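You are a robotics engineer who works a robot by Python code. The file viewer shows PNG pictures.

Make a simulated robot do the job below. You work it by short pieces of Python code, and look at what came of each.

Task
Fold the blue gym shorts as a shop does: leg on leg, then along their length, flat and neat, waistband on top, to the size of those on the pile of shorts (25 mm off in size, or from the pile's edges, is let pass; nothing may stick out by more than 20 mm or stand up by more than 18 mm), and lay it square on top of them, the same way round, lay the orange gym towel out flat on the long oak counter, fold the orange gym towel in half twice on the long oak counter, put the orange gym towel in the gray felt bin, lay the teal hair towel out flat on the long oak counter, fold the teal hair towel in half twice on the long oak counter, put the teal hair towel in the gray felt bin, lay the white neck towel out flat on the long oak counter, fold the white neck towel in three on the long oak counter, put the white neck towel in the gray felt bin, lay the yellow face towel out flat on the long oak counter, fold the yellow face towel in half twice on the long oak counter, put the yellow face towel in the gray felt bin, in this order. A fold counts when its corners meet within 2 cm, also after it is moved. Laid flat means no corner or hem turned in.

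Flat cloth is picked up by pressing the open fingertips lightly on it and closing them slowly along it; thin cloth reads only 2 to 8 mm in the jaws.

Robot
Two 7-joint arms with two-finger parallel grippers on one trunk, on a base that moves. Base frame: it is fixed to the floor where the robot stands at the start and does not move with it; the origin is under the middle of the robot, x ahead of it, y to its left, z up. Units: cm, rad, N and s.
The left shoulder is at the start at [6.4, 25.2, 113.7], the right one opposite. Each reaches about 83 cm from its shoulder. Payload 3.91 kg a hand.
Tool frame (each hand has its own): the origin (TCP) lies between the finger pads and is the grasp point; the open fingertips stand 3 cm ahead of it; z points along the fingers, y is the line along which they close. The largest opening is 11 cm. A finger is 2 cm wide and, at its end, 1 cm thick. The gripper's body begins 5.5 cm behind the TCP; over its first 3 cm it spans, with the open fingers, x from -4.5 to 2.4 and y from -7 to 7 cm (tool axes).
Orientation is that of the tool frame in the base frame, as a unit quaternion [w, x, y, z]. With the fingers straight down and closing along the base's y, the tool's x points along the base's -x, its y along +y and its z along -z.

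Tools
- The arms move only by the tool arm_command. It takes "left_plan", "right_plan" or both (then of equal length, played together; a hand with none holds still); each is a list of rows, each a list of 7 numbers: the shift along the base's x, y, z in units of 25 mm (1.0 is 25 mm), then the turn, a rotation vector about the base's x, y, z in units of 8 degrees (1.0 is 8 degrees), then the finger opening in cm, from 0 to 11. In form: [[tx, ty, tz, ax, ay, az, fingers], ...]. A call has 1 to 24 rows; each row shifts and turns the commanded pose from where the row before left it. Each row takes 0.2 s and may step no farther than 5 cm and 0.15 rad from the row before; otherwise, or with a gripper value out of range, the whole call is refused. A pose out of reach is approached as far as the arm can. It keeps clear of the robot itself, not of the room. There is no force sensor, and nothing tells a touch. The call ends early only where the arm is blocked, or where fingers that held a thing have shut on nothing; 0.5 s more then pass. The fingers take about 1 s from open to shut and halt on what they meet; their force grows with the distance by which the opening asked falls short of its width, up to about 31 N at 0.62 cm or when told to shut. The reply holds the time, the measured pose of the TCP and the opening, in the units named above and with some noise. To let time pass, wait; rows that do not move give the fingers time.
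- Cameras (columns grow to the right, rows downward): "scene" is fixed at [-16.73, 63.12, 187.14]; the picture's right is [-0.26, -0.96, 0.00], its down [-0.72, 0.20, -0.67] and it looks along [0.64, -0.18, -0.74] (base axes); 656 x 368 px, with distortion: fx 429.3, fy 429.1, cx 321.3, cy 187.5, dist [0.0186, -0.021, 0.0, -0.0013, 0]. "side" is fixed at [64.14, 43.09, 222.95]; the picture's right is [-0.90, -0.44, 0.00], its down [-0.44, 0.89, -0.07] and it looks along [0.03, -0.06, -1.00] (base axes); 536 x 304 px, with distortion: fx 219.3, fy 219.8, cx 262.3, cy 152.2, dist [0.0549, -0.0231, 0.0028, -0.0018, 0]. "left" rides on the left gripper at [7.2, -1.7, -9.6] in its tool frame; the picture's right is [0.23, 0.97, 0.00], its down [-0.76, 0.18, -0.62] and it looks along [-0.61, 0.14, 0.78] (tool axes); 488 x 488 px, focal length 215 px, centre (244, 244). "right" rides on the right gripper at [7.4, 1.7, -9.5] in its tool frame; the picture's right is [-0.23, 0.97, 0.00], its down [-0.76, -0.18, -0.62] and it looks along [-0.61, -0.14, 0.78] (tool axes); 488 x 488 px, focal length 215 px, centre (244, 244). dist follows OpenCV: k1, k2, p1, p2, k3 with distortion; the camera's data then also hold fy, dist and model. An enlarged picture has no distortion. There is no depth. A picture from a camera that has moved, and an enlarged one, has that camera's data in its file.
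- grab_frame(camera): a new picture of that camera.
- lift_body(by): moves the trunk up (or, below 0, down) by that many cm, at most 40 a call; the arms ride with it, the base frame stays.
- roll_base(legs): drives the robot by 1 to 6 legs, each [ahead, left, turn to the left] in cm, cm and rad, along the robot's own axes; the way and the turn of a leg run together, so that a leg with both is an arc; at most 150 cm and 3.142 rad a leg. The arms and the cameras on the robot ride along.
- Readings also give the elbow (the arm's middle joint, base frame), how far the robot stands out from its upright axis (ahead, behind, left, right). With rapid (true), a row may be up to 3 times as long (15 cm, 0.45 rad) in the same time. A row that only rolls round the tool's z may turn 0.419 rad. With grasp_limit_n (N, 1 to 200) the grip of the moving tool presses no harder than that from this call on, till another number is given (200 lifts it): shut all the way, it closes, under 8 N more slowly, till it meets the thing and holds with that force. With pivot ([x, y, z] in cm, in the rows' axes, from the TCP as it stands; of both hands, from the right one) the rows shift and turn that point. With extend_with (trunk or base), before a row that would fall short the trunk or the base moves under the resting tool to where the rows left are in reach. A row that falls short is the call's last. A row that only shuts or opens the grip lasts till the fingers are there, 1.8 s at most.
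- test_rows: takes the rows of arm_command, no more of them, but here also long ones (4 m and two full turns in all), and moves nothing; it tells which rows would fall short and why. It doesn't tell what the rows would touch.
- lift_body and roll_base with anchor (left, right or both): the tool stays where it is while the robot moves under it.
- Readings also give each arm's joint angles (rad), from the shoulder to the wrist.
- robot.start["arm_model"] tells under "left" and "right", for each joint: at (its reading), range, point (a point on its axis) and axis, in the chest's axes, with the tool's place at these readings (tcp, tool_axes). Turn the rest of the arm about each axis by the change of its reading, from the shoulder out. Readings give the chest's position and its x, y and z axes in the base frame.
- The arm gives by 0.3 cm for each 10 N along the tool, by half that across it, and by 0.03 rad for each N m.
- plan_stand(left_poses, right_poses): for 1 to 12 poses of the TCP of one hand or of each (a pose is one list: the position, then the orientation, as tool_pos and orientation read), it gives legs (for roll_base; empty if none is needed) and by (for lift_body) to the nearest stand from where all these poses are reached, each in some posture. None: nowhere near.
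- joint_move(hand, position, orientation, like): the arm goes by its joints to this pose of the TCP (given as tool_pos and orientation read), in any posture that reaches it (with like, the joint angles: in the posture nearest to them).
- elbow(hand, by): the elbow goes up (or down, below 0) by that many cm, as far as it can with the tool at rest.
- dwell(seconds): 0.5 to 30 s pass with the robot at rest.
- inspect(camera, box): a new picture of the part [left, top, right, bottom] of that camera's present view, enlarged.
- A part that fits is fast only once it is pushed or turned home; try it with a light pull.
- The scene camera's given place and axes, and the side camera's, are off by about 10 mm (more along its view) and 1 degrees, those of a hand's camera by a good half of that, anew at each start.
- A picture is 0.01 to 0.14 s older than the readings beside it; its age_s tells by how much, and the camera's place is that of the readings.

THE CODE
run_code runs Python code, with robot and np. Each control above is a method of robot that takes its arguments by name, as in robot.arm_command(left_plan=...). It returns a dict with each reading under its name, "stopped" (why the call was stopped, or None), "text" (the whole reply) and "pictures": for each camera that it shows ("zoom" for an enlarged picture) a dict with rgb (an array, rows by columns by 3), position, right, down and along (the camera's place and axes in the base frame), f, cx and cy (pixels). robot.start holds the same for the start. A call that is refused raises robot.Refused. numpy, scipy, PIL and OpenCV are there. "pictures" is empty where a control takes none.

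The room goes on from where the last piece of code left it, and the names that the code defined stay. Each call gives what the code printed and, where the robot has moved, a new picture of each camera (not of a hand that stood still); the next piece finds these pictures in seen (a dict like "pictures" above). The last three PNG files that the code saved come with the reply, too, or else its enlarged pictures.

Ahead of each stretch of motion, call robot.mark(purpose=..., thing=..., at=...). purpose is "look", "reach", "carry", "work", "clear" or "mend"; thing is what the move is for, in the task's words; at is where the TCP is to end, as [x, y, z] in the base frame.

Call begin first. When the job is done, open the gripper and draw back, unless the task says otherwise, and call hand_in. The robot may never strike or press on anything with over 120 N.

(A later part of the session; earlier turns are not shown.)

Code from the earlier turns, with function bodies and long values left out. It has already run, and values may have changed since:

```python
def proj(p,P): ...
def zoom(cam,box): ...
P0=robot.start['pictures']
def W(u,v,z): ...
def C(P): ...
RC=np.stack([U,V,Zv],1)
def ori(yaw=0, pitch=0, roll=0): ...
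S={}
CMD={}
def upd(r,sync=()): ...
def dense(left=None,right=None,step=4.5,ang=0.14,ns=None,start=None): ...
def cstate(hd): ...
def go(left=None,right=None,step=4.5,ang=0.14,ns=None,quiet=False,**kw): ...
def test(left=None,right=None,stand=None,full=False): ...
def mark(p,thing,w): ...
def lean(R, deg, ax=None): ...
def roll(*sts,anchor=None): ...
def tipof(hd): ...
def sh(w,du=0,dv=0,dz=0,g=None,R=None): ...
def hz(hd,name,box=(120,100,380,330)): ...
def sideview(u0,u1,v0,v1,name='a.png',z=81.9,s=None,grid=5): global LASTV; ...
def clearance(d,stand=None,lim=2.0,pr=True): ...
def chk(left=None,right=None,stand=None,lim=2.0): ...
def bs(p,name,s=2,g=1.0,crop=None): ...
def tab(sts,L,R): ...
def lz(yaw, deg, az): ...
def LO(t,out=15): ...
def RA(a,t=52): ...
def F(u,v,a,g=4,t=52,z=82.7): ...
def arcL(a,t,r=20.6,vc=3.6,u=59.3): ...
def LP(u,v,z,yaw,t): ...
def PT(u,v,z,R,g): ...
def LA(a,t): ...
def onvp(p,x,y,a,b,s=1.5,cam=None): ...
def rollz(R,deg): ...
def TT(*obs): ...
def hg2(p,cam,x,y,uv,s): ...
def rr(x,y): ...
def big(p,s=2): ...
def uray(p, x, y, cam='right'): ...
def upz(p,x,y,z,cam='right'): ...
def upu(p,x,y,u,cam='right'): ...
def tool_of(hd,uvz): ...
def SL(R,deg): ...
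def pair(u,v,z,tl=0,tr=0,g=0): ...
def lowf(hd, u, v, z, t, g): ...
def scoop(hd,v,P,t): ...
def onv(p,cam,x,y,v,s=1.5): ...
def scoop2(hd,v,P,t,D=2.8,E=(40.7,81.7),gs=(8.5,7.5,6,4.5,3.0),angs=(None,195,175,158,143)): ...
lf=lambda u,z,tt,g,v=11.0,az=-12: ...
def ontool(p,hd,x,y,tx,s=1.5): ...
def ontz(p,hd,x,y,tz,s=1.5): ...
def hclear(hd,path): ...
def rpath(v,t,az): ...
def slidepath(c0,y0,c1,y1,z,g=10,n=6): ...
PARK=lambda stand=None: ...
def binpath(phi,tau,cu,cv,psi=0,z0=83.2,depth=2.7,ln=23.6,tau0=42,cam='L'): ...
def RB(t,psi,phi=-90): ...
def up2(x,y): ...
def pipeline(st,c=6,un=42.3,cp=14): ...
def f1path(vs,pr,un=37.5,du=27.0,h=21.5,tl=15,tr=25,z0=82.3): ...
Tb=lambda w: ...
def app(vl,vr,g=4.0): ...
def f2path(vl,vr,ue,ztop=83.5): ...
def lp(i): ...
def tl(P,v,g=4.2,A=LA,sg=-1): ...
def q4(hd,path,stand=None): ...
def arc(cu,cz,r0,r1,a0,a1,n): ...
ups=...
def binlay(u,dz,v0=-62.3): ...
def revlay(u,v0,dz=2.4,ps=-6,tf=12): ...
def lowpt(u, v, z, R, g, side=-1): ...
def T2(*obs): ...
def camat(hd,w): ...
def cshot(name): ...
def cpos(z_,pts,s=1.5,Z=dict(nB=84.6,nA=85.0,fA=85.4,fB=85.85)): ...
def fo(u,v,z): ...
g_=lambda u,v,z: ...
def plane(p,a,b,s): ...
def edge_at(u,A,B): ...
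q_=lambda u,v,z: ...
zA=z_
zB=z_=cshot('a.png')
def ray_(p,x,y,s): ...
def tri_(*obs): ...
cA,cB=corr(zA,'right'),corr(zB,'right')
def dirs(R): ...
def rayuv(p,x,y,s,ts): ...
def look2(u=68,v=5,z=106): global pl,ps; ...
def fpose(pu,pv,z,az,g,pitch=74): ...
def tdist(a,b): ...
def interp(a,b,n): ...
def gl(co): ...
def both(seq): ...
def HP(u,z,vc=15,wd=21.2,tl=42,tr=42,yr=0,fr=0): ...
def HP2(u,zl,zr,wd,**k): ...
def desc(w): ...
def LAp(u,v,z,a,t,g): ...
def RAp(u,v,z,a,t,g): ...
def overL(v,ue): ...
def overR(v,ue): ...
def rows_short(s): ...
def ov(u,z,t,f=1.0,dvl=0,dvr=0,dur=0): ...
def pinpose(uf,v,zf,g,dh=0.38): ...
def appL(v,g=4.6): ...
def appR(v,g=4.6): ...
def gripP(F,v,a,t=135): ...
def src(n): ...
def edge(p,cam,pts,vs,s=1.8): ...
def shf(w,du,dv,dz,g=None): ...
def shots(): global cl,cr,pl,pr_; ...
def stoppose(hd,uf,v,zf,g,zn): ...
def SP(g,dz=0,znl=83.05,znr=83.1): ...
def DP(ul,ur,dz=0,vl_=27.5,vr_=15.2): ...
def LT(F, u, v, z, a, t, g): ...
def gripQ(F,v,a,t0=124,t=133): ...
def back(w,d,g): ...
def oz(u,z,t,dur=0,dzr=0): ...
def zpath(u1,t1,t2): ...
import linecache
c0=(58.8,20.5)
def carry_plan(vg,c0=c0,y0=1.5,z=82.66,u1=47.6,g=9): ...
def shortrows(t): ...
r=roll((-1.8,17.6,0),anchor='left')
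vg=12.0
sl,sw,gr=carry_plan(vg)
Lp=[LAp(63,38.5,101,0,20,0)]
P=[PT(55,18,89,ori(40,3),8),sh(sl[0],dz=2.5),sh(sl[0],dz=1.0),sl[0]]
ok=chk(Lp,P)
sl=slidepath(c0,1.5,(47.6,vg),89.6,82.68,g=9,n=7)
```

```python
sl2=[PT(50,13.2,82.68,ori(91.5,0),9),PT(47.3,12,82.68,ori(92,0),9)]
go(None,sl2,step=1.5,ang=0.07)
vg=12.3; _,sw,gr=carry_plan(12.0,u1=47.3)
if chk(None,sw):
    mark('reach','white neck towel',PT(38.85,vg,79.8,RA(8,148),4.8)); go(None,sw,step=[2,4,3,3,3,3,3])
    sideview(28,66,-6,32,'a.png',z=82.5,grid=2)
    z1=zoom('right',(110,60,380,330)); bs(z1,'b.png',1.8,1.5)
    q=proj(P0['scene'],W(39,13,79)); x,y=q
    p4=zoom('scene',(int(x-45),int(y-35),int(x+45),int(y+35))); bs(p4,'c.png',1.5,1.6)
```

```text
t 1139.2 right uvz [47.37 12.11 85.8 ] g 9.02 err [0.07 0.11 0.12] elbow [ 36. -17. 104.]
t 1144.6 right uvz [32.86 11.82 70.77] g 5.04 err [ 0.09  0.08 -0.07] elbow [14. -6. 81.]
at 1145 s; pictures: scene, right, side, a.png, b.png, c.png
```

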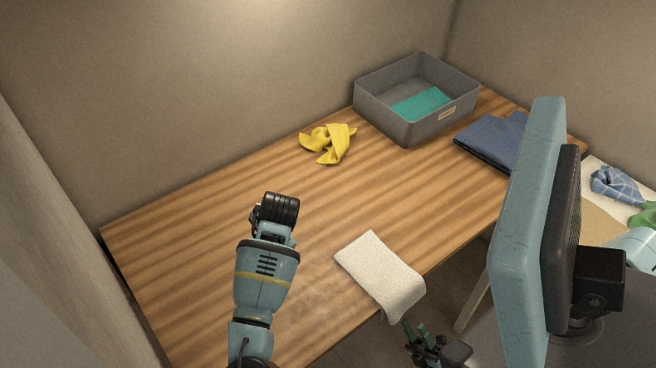

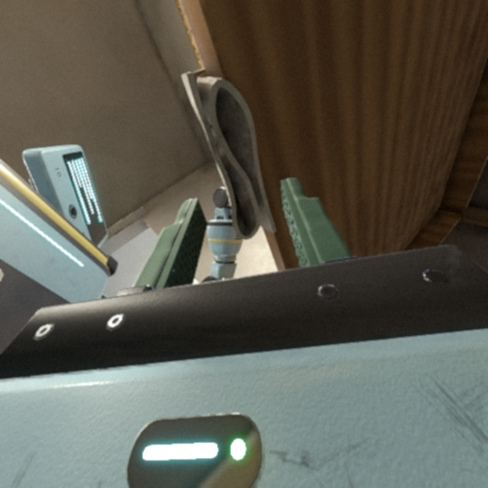

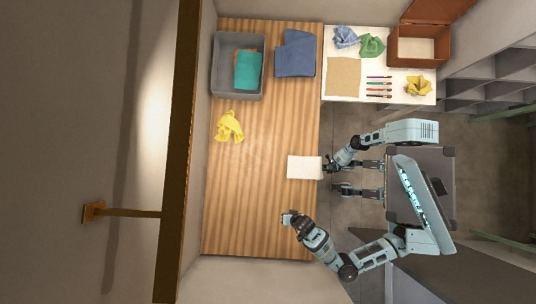

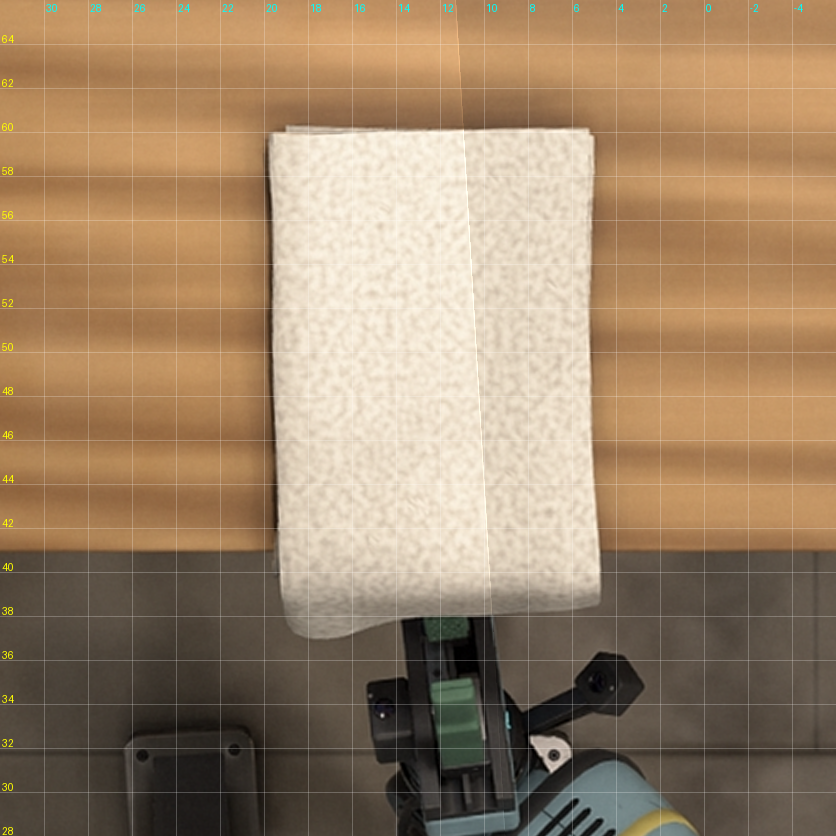

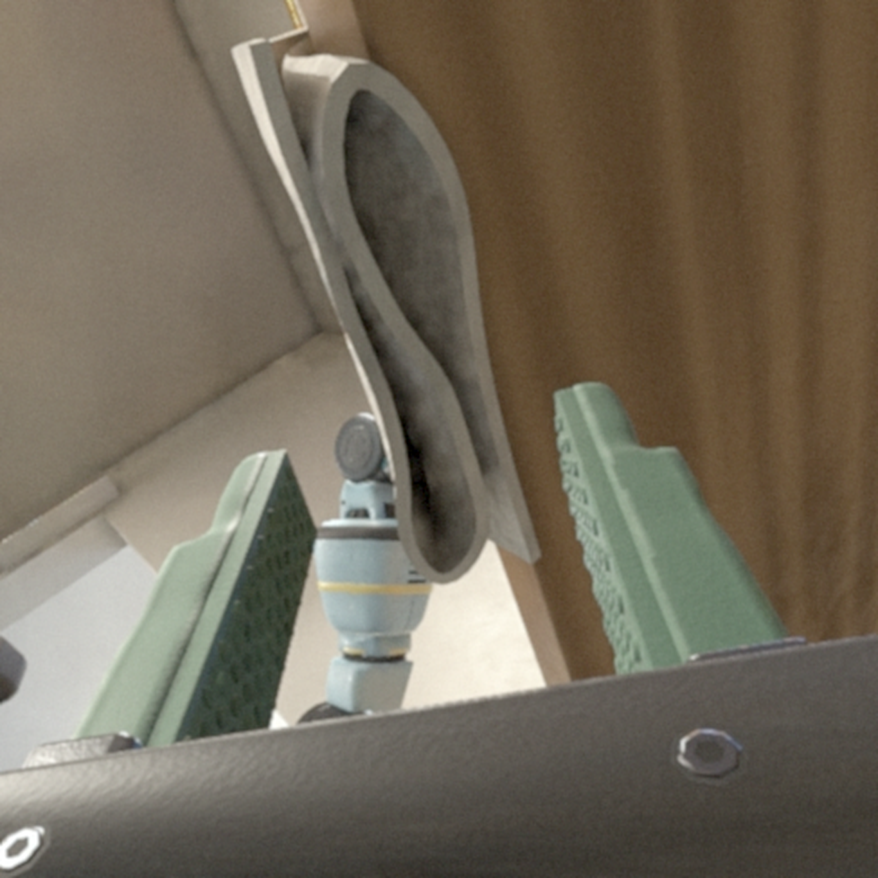

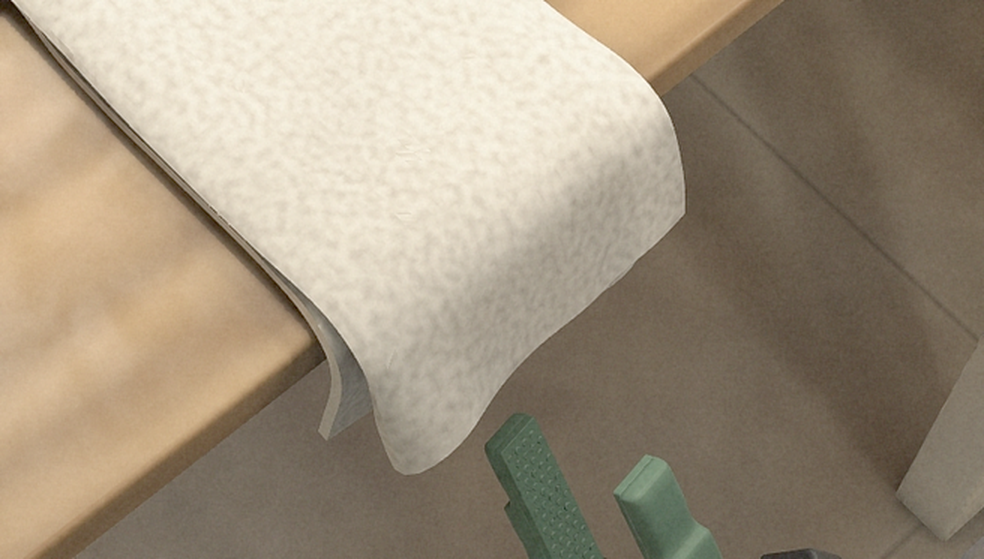

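```python
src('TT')
print('botcorner',TT((z1,'right',535,558,1.8),(p4,'scene',325,437,1.5)))
print('B',TT((z1,'right',440,580,1.8),(p4,'scene',405,472,1.5)))
print('topcorner',TT((z1,'right',236,48,1.8),(p4,'scene',686,212,1.5)))
for (x,y) in ((330,310),(350,345),(375,395)): print('top edge',[onv(z1,'right',x,y,v,1.8).tolist() for v in (11,12.3,13.5)])
for (x,y) in ((475,260),(482,320),(495,400)): print('bot edge',[onv(z1,'right',x,y,v,1.8).tolist() for v in (11,12.3,13.5)])
for (x,y) in ((560,322),(525,357),(600,290)): print('scene top',[onv(p4,'scene',x,y,v,1.5).tolist() for v in (11,12.3,13.5)])
```

```text
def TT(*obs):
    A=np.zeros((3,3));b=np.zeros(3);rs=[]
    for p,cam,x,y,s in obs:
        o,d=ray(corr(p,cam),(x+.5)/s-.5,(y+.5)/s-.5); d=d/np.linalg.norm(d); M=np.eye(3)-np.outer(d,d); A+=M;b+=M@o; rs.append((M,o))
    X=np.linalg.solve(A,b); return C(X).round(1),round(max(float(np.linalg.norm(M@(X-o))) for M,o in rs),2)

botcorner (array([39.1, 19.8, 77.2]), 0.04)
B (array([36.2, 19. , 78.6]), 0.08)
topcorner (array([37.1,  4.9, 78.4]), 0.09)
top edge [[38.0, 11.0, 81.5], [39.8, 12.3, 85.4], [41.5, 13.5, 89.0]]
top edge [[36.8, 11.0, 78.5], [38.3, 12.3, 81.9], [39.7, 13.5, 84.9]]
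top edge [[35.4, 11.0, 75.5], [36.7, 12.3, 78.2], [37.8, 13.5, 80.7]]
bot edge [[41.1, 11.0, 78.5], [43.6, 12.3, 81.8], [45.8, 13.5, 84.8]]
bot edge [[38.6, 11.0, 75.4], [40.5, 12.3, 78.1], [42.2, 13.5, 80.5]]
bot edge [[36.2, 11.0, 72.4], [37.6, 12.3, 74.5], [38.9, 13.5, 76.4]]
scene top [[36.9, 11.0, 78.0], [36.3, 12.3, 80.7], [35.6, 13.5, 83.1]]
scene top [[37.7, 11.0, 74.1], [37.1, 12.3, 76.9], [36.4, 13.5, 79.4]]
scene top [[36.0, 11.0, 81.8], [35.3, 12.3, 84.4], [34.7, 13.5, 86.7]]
at 1145 s; pictures: none, as the robot has not moved
```

```python
Rg=RA(8,150); vg=12.4
P=[PT(36.2,12.2,74.8,RA(8,149),5.3),PT(37.7,12.3,77.3,Rg,5.3),PT(38.8,vg,79.6,Rg,5.3)]
if chk(None,P):
    go(None,P,step=1.5)
    z1=zoom('right',(130,50,380,300)); bs(z1,'b.png',1.6,1.5)
    q=proj(P0['scene'],W(39,13,79)); x,y=q
    p4=zoom('scene',(int(x-45),int(y-35),int(x+45),int(y+35))); bs(p4,'c.png',1.5,1.6)
```

```text
t 1146.2 right uvz [37.4  12.24 77.02] g 5.34 err [0.08 0.05 0.02] elbow [13. -7. 81.]
at 1146 s; pictures: scene, right, side, b.png, c.png
```

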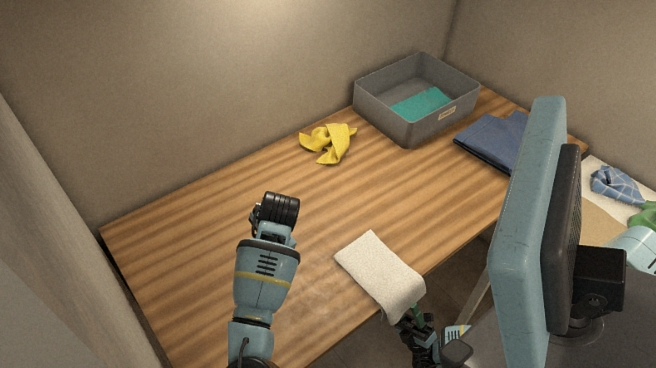

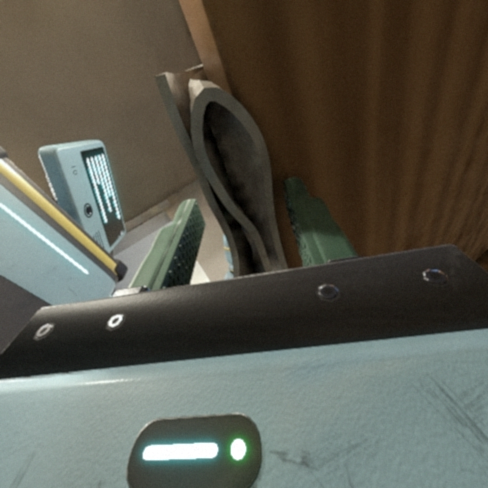

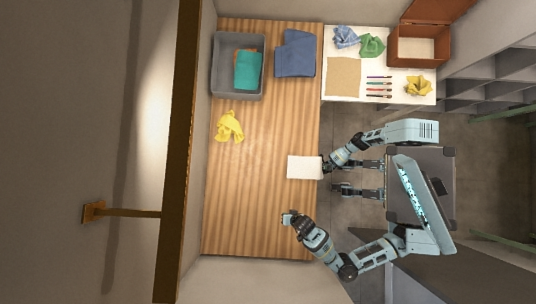

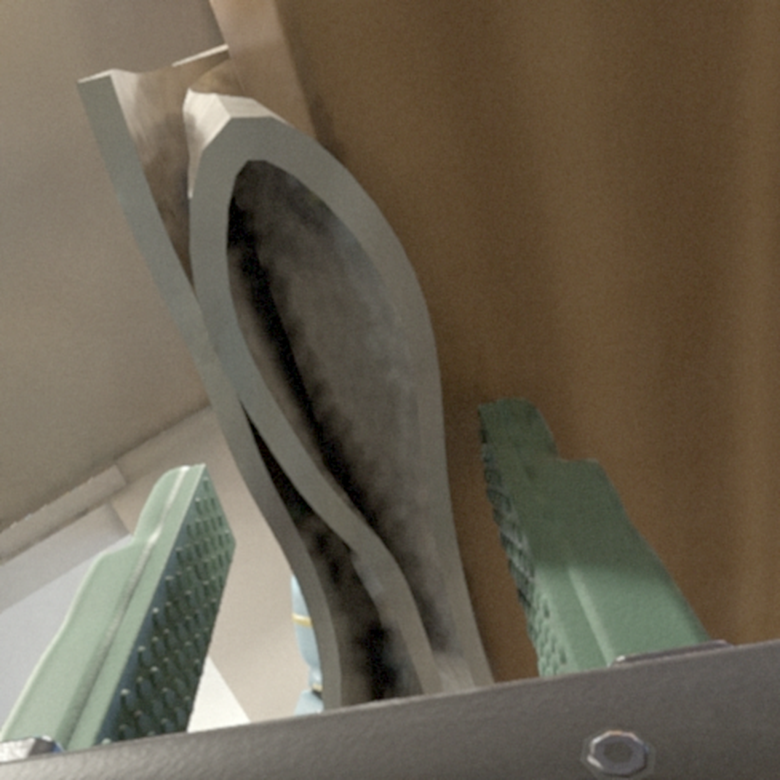

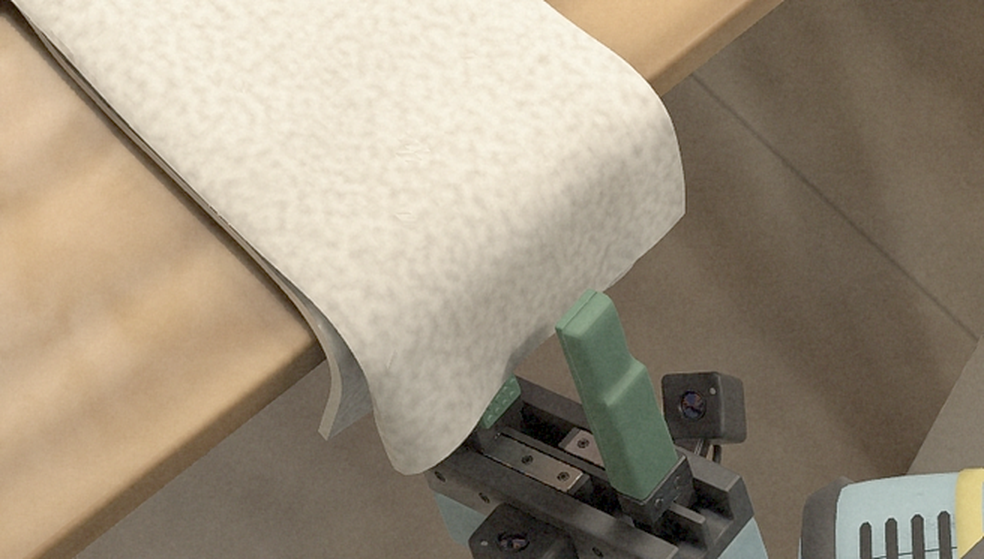

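```python
P=[PT(38.55,vg,79.8,Rg,4.2),PT(38.25,vg,79.95,Rg,2.9),PT(38.05,vg,80.05,RA(8,149),1.6),PT(38.05,vg,80.05,RA(8,149),0)]
go(None,P,ns=[1,1,1,1])
z1=zoom('right',(130,50,380,300)); bs(z1,'b.png',1.6,1.5)
p4=zoom('scene',(int(x-45),int(y-35),int(x+45),int(y+35))); bs(p4,'c.png',1.5,1.6)
```

```text
t 1152.3 right uvz [36.52 12.28 77.42] g 0.86 err [ 0.    0.09 -0.06] elbow [12. -8. 81.]
at 1152 s; pictures: scene, right, side, b.png, c.png
```

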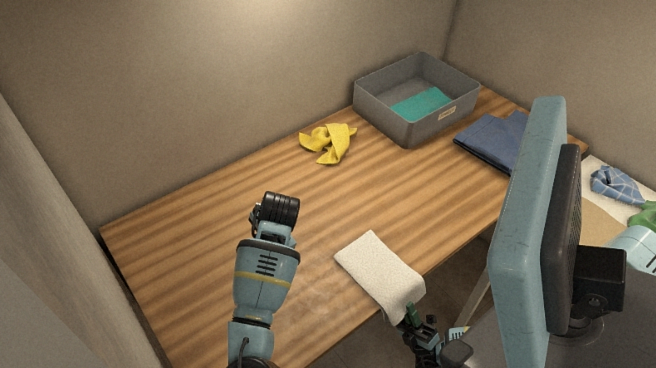

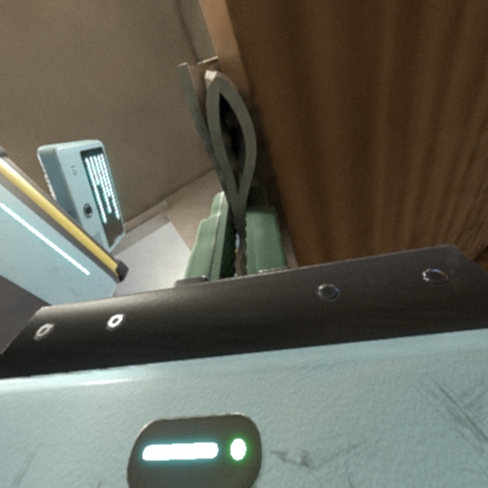

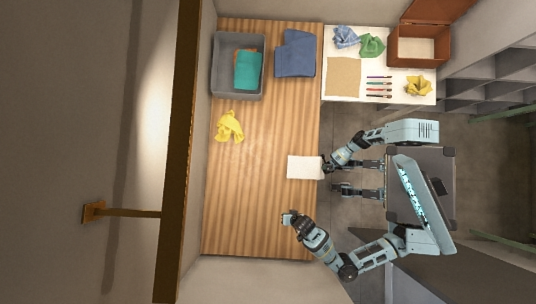

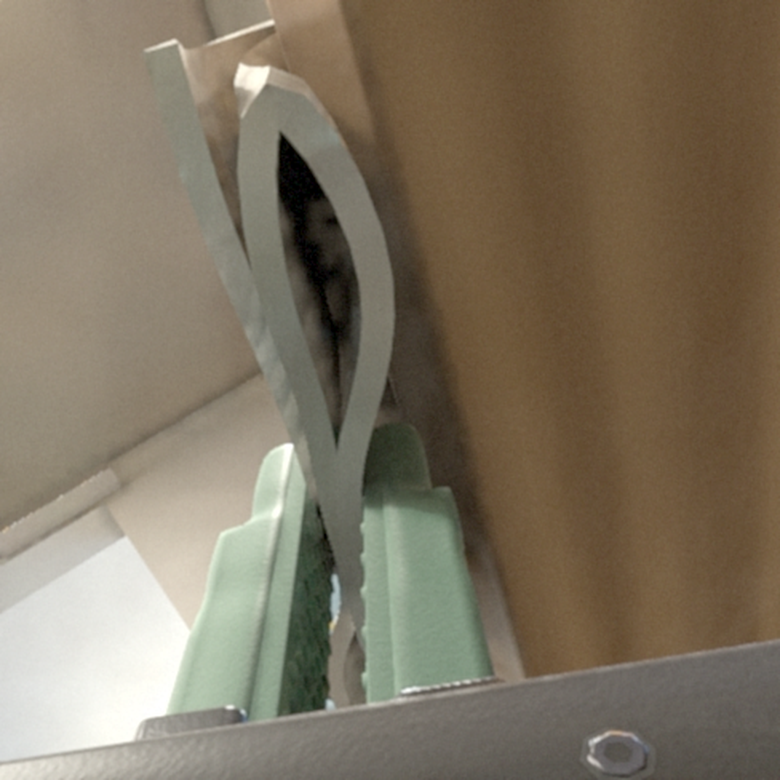

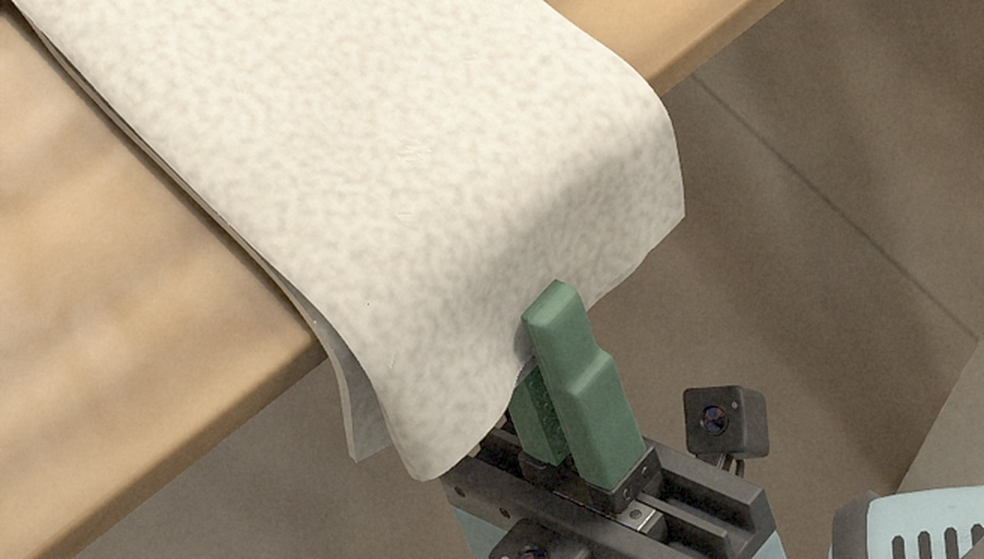

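```python
up=ups['b'](12.4); up[-1]=PT(52,12.3,108,RA(0,3),0)
if chk(None,up):
    mark('carry','white neck towel',PT(88,-54,89,RB(20,-2,90),0)); go(None,up,step=[2,2.5,3,3,3])
    q=proj(P0['scene'],W(52,12,97)); x,y=q
    p4=zoom('scene',(int(x-55),int(y-45),int(x+55),int(y+45))); bs(p4,'c.png',1.3,1.5)
    sideview(38,64,0,26,'a.png',z=100,s=32,grid=2)
    z2=zoom('left',(0,100,300,400)); bs(z2,'b.png',1.8,1.5)
```

```text
t 1158.7 right uvz [ 51.95  12.4  111.02] g 0.85 err [0.11 0.1  0.02] elbow [ 37. -13. 121.]
at 1160 s; pictures: scene, right, side, c.png, a.png, b.png
```

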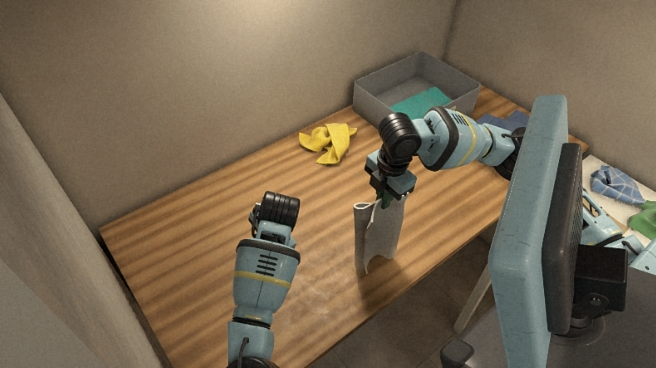

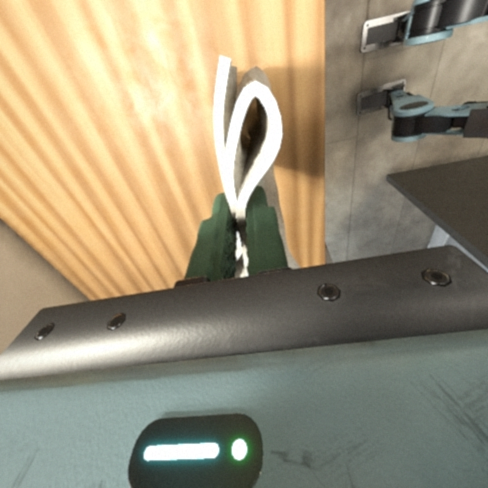

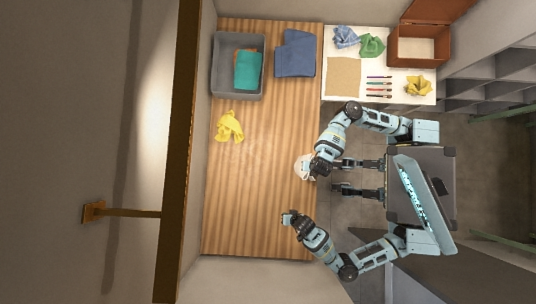

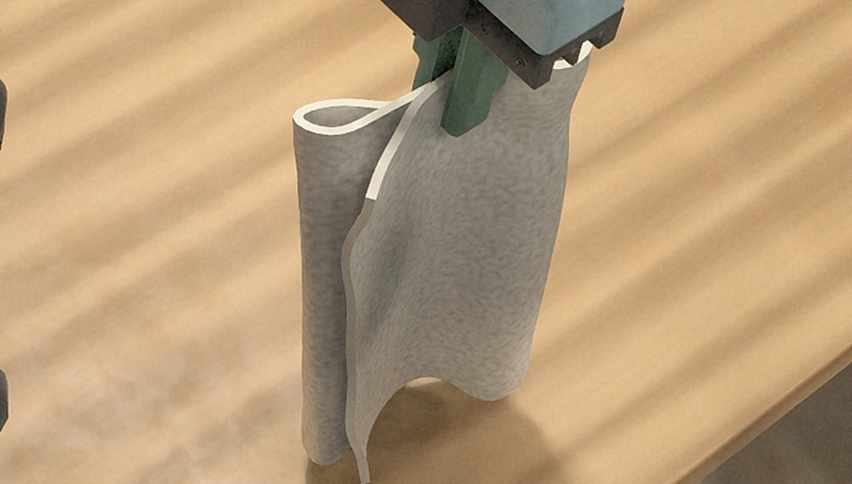

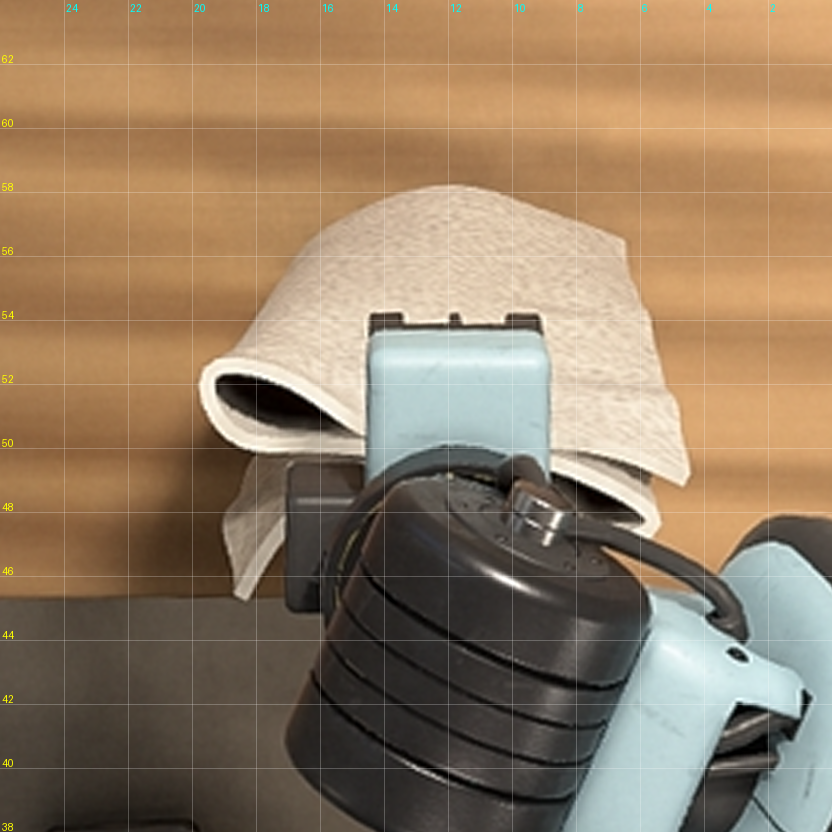

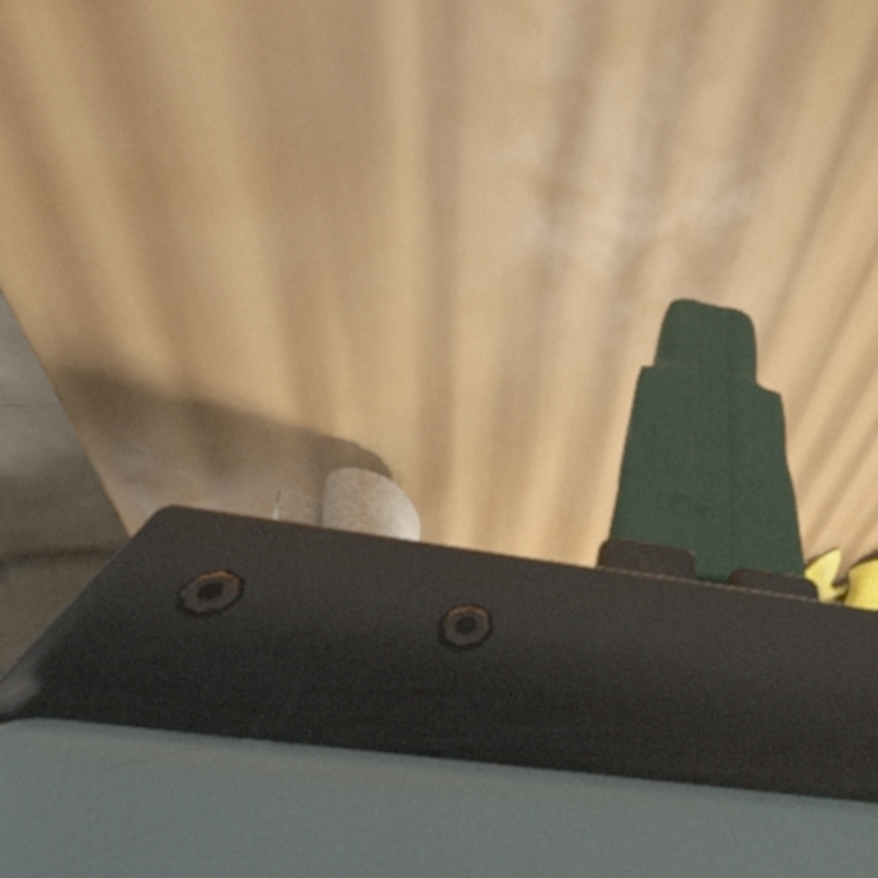

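```python
stB=(22,-6,14)
roll(stB); CMD['left'][2]=0; CMD['right'][2]=0
over=[PT(80,-8,116,lz(90,8,-20),0),PT(86,-22,119.8,lz(55,10,-10),0),PT(88,-33,119.8,lz(25,8,-10),0),PT(88,-37,118,RB(6,-6,100),0)]
def wlay(u,v0,zs,ps=-3):
    return [PT(u,v0,zs+24.6,RB(6,ps-3,96),0),PT(u,v0-0.5,zs+23.2,RB(7,ps-2,95),0),PT(u,v0-3,zs+21.4,RB(9,ps-1,93),0),PT(u,v0-9,zs+15.6,RB(12,ps,91),0),PT(u,v0-16,zs+8.6,RB(16,ps,90),0),PT(u,v0-19.3,zs+4,RB(20,ps,90),0),PT(u,v0-20.3,zs+2.2,RB(22,ps,90),0)]
P=over+wlay(87.7,-34,86.0)
print(test(None,P)[:300]); d=dense(None,P,step=2); print(hclear('right',d['right'])); clearance(d)
```

```text
t 1164.8 None stand (np.float64(22.1), np.float64(-6.09), np.float64(14.16)) chest [ 26.5  -4.8 114.5]
left uvz [ 78.64  29.83 103.8 ] g 0.00 err [0. 0. 0.] elbow [ 47.  43. 113.]
right uvz [ 75.21   2.08 111.02] g 0.85 err [0. 0. 0.] elbow [ 67. -27. 121.]
every row is in reach
(1.5, 'body', 46)
CLOSE {('right', 'bin'): (1.5, 'body', 46)}
at 1165 s; pictures: scene, right, left, side
```

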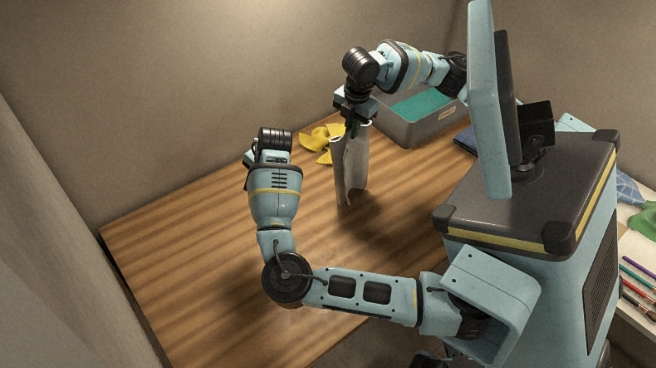

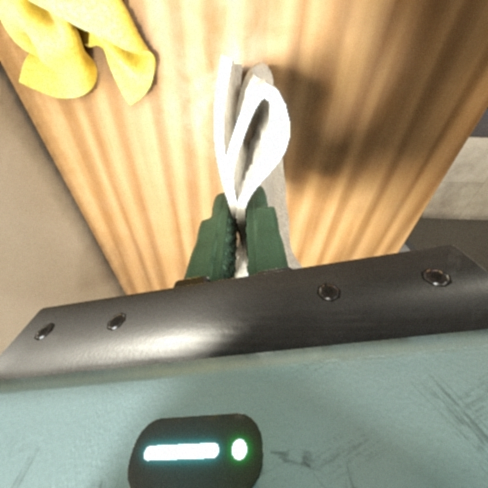

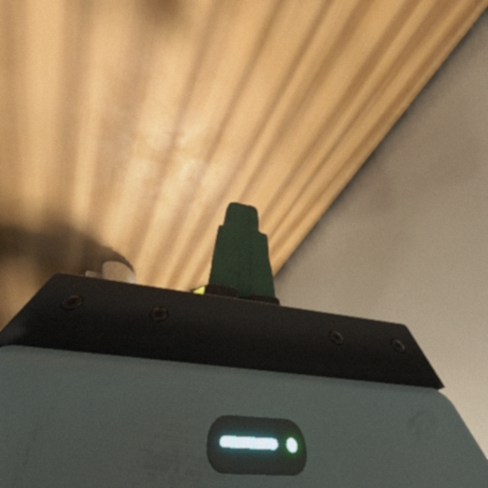

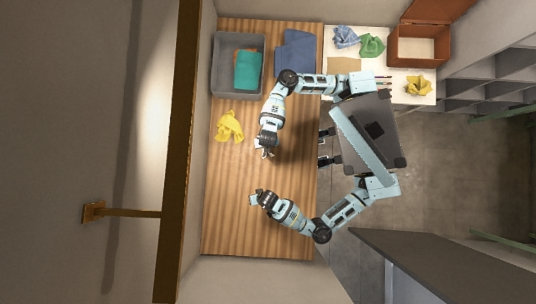

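```python
sideview(86,101,-65,-50,'a.png',z=86.5,s=60,grid=1)
for i in range(328,420):
    t=''.join(linecache.getlines('code%d'%i))
    if 'teal' in t: last=i
print(last)
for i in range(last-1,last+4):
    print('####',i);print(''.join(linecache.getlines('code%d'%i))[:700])
```

```text
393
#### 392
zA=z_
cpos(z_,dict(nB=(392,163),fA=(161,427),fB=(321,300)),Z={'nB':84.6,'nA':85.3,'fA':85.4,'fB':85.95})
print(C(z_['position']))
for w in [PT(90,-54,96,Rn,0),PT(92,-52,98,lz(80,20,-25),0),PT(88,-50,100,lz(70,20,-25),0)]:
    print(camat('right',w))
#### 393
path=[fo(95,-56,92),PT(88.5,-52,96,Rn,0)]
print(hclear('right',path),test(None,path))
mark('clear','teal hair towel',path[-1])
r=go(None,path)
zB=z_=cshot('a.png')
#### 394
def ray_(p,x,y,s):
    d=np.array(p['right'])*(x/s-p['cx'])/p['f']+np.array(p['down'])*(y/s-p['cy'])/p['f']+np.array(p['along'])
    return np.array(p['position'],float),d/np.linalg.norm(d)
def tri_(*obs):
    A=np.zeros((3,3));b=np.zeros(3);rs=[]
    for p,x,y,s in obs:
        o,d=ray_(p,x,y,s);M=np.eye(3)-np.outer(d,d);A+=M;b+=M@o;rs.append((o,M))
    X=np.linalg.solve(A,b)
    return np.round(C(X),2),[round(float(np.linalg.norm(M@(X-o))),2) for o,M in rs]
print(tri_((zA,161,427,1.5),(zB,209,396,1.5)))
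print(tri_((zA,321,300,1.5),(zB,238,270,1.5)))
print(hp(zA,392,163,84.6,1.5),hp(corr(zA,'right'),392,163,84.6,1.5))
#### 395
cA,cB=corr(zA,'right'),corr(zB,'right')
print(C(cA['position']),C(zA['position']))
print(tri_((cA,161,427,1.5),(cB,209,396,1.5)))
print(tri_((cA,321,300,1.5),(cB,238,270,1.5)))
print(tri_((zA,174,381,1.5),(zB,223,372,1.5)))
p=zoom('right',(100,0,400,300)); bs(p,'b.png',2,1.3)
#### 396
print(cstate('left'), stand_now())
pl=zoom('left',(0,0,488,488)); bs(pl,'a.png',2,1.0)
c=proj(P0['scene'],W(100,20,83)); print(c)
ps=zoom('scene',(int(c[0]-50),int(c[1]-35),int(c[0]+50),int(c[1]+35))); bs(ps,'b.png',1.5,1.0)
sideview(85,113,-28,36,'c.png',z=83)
at 1167 s; pictures: a.png
```

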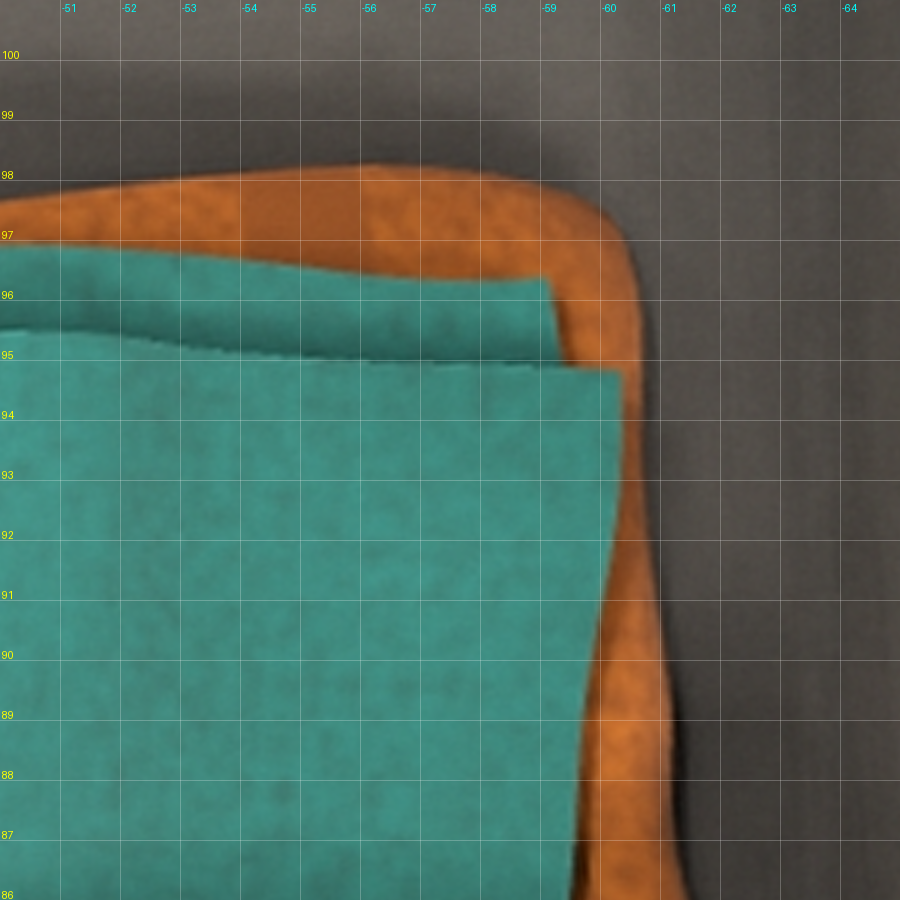

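```python
bs(zA,'a.png',1.5,1.2); bs(zB,'b.png',1.5,1.2)
print(C(zA['position']),C(zB['position']))
print(tri_((cA,161,427,1.5),(cB,209,396,1.5)),tri_((cA,321,300,1.5),(cB,238,270,1.5)))
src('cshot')
```

```text
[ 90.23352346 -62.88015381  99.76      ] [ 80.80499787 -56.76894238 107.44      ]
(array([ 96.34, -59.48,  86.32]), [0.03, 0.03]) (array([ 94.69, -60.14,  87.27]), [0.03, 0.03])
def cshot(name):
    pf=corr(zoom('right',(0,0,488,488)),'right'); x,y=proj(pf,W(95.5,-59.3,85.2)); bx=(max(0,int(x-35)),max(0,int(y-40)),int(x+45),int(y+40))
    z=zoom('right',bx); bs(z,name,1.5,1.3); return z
at 1167 s; pictures: a.png, b.png
```

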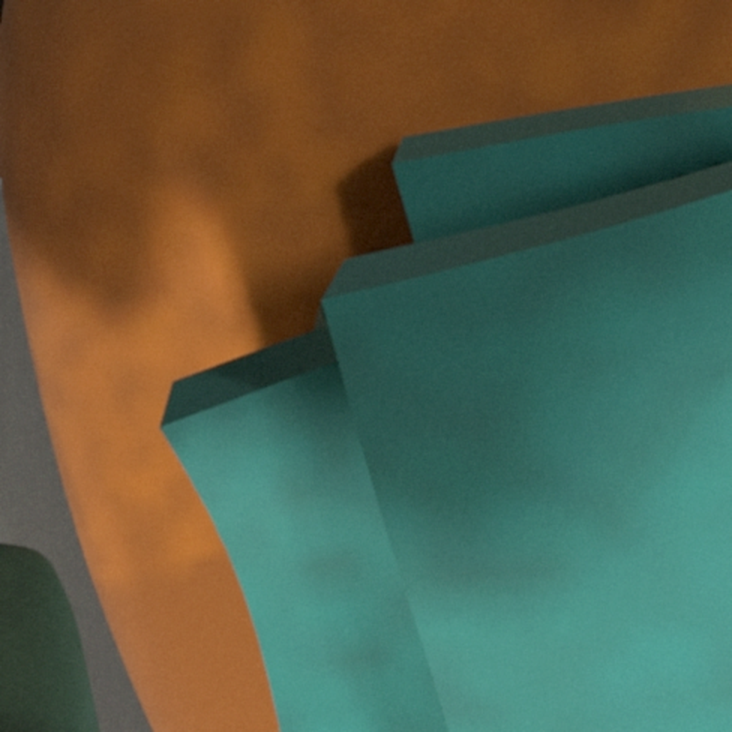

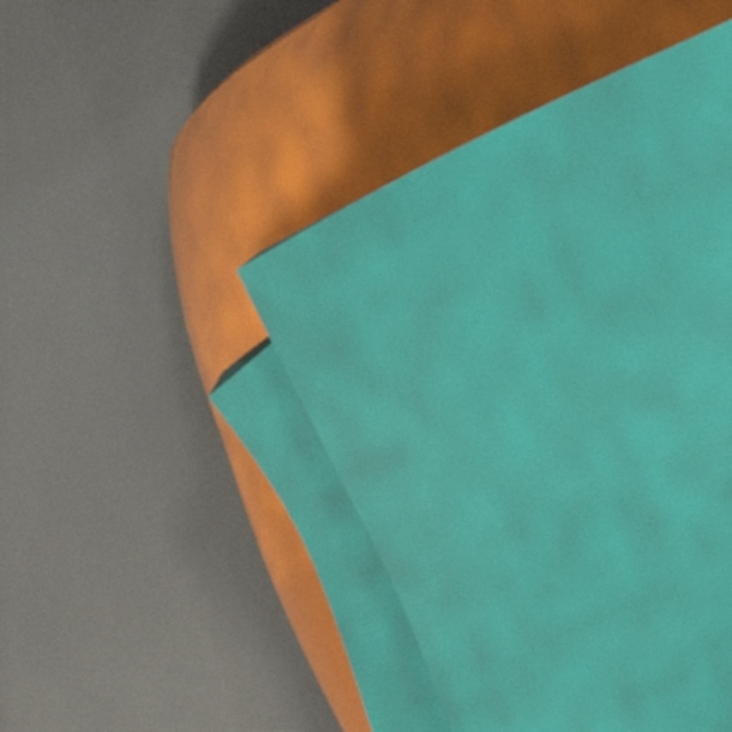

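```python
def axes(R): return dict(x=(R[:,0]@RC).round(2).tolist(),y=(R[:,1]@RC).round(2).tolist(),z=(R[:,2]@RC).round(2).tolist())
print(axes(RB(19,8,-104)),axes(RB(0,0,-90)),axes(RA(8,135)),axes(lean(RA(8,149),-149)))
pre=[PT(80,-8,117,lz(125,14,-20),0),PT(86,-30,120,lz(155,25,-60),0)]
for t in (0,10,20,28):
  for ps in (0,4,8,12):
    for ph in (-90,-100):
        P=pre+[PT(87.3,-48,116,RB(t+5,ps,ph),0),PT(87.3,-60.5,110.5,RB(t,ps,ph),0),PT(87.3,-60,108.5,RB(t,ps,ph),0),PT(87.3,-50,101,RB(t,ps,-90),0),PT(87.3,-36,88,RB(2,ps,-90),0)]
        print(t,ps,ph,shortrows(test(None,P,full=True)))
```

```text
{'x': [0.97, -0.2, 0.13], 'y': [-0.23, -0.92, 0.33], 'z': [0.06, -0.35, -0.94]} {'x': [1.0, 0.0, 0.0], 'y': [0.0, -1.0, 0.0], 'z': [0.0, 0.0, -1.0]} {'x': [0.14, -0.99, 0.0], 'y': [0.7, 0.1, -0.71], 'z': [0.7, 0.1, 0.71]} {'x': [-0.12, -0.99, -0.07], 'y': [-0.99, 0.12, 0.0], 'z': [0.0, 0.07, -1.0]}
0 0 -90 [('right', '4, 5, 6', 'joint 6, 7 at its end (1 is at the shoulder)')]
0 0 -100 [('right', '4, 5, 6', 'joint 7 at its end (1 is at the shoulder)')]
0 4 -90 [('right', '4, 5, 6', 'joint 7 at its end (1 is at the shoulder)')]
0 4 -100 [('right', '4, 5, 6', 'joint 7 at its end (1 is at the shoulder)')]
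0 8 -90 [('right', '4, 5, 6', 'joint 7 at its end (1 is at the shoulder)')]
0 8 -100 [('right', '4, 5', 'joint 7 at its end (1 is at the shoulder)')]
0 12 -90 [('right', '4, 5, 6', 'joint 7 at its end (1 is at the shoulder)')]
0 12 -100 [('right', '4', 'joint 7 at its end (1 is at the shoulder)')]
10 0 -90 [('right', '4, 5, 6', 'joint 7 at its end (1 is at the shoulder)')]
10 0 -100 [('right', '4, 5', 'joint 7 at its end (1 is at the shoulder)')]
10 4 -90 [('right', '4, 5, 6', 'joint 7 at its end (1 is at the shoulder)')]
10 4 -100 [('right', '4, 5', 'joint 7 at its end (1 is at the shoulder)')]
10 8 -90 [('right', '4, 5, 6', 'joint 7 at its end (1 is at the shoulder)')]
10 8 -100 [('right', '4', 'joint 7 at its end (1 is at the shoulder)')]
10 12 -90 [('right', '4, 5', 'joint 7 at its end (1 is at the shoulder)')]
10 12 -100 every row is in reach
20 0 -90 [('right', '4, 5', 'joint 7 at its end (1 is at the shoulder)')]
20 0 -100 [('right', '4, 5', 'joint 7 at its end (1 is at the shoulder)')]
20 4 -90 [('right', '4, 5', 'joint 7 at its end (1 is at the shoulder)')]
20 4 -100 every row is in reach
20 8 -90 [('right', '4, 5', 'joint 7 at its end (1 is at the shoulder)')]
20 8 -100 every row is in reach
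20 12 -90 [('right', '4, 5', 'joint 7 at its end (1 is at the shoulder)')]
20 12 -100 every row is in reach
28 0 -90 [('right', '4, 5', 'joint 3, 7 at its end (1 is at the shoulder)')]
28 0 -100 every row is in reach
28 4 -90 [('right', '4', 'joint 1, 3, 7 at its end (1 is at the shoulder)')]
28 4 -100 every row is in reach
28 8 -90 [('right', '4', 'joint 1, 7 at its end (1 is at the shoulder)')]
28 8 -100 every row is in reach
28 12 -90 every row is in reach
28 12 -100 every row is in reach
at 1168 s; pictures: scene, side
```

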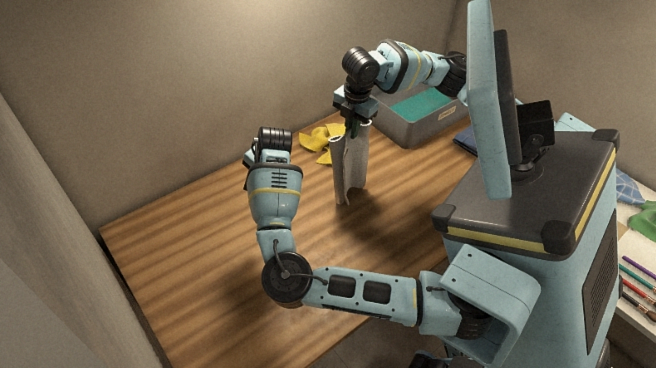

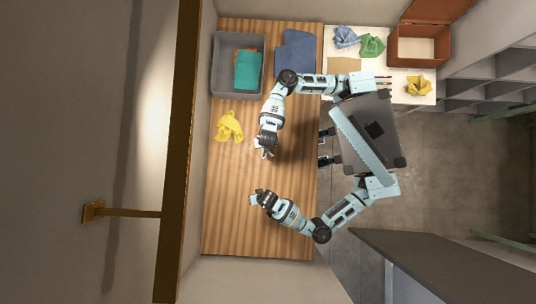

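```python
over=[PT(79,-8,116,lz(85,8,-20),0),PT(85,-21,119.8,lz(45,8,-10),0),PT(87.3,-32,119.8,lz(12,4,-10),0),PT(87.3,-36,117.5,RB(2,-3,93),0),PT(87.3,-35.5,112.5,RB(2,-3,92),0)]
print(axes(RB(2,-3,93)))
d=dense(None,over,step=2); print(hclear('right',d['right']))
if chk(None,over):
    mark('carry','white neck towel',PT(87.3,-53,88,RB(15,-2,90),0))
    go(None,over,step=[3,3,2.5,1.5,1.5],ang=0.11)
    r=robot.dwell(seconds=0.6); upd(r)
    sideview(74,104,-52,-22,'a.png',z=89,s=28,grid=2)
    q=proj(P0['scene'],W(88,-36,100)); x,y=q
    p4=zoom('scene',(int(x-42),max(0,int(y-42)),int(x+42),int(y+42))); bs(p4,'c.png',1.5,1.7)
    pr_=hz('right','b.png',(60,0,420,360))
```

```text
{'x': [-1.0, -0.05, -0.05], 'y': [-0.05, 1.0, 0.03], 'z': [0.05, 0.04, -1.0]}
(18.9, 'finger', 26)
t 1174.6 right uvz [ 87.26 -35.64 115.52] g 0.86 err [ 0.11 -0.03  0.03] elbow [ 60. -48. 124.]
at 1176 s; pictures: scene, right, side, a.png, c.png, b.png
```

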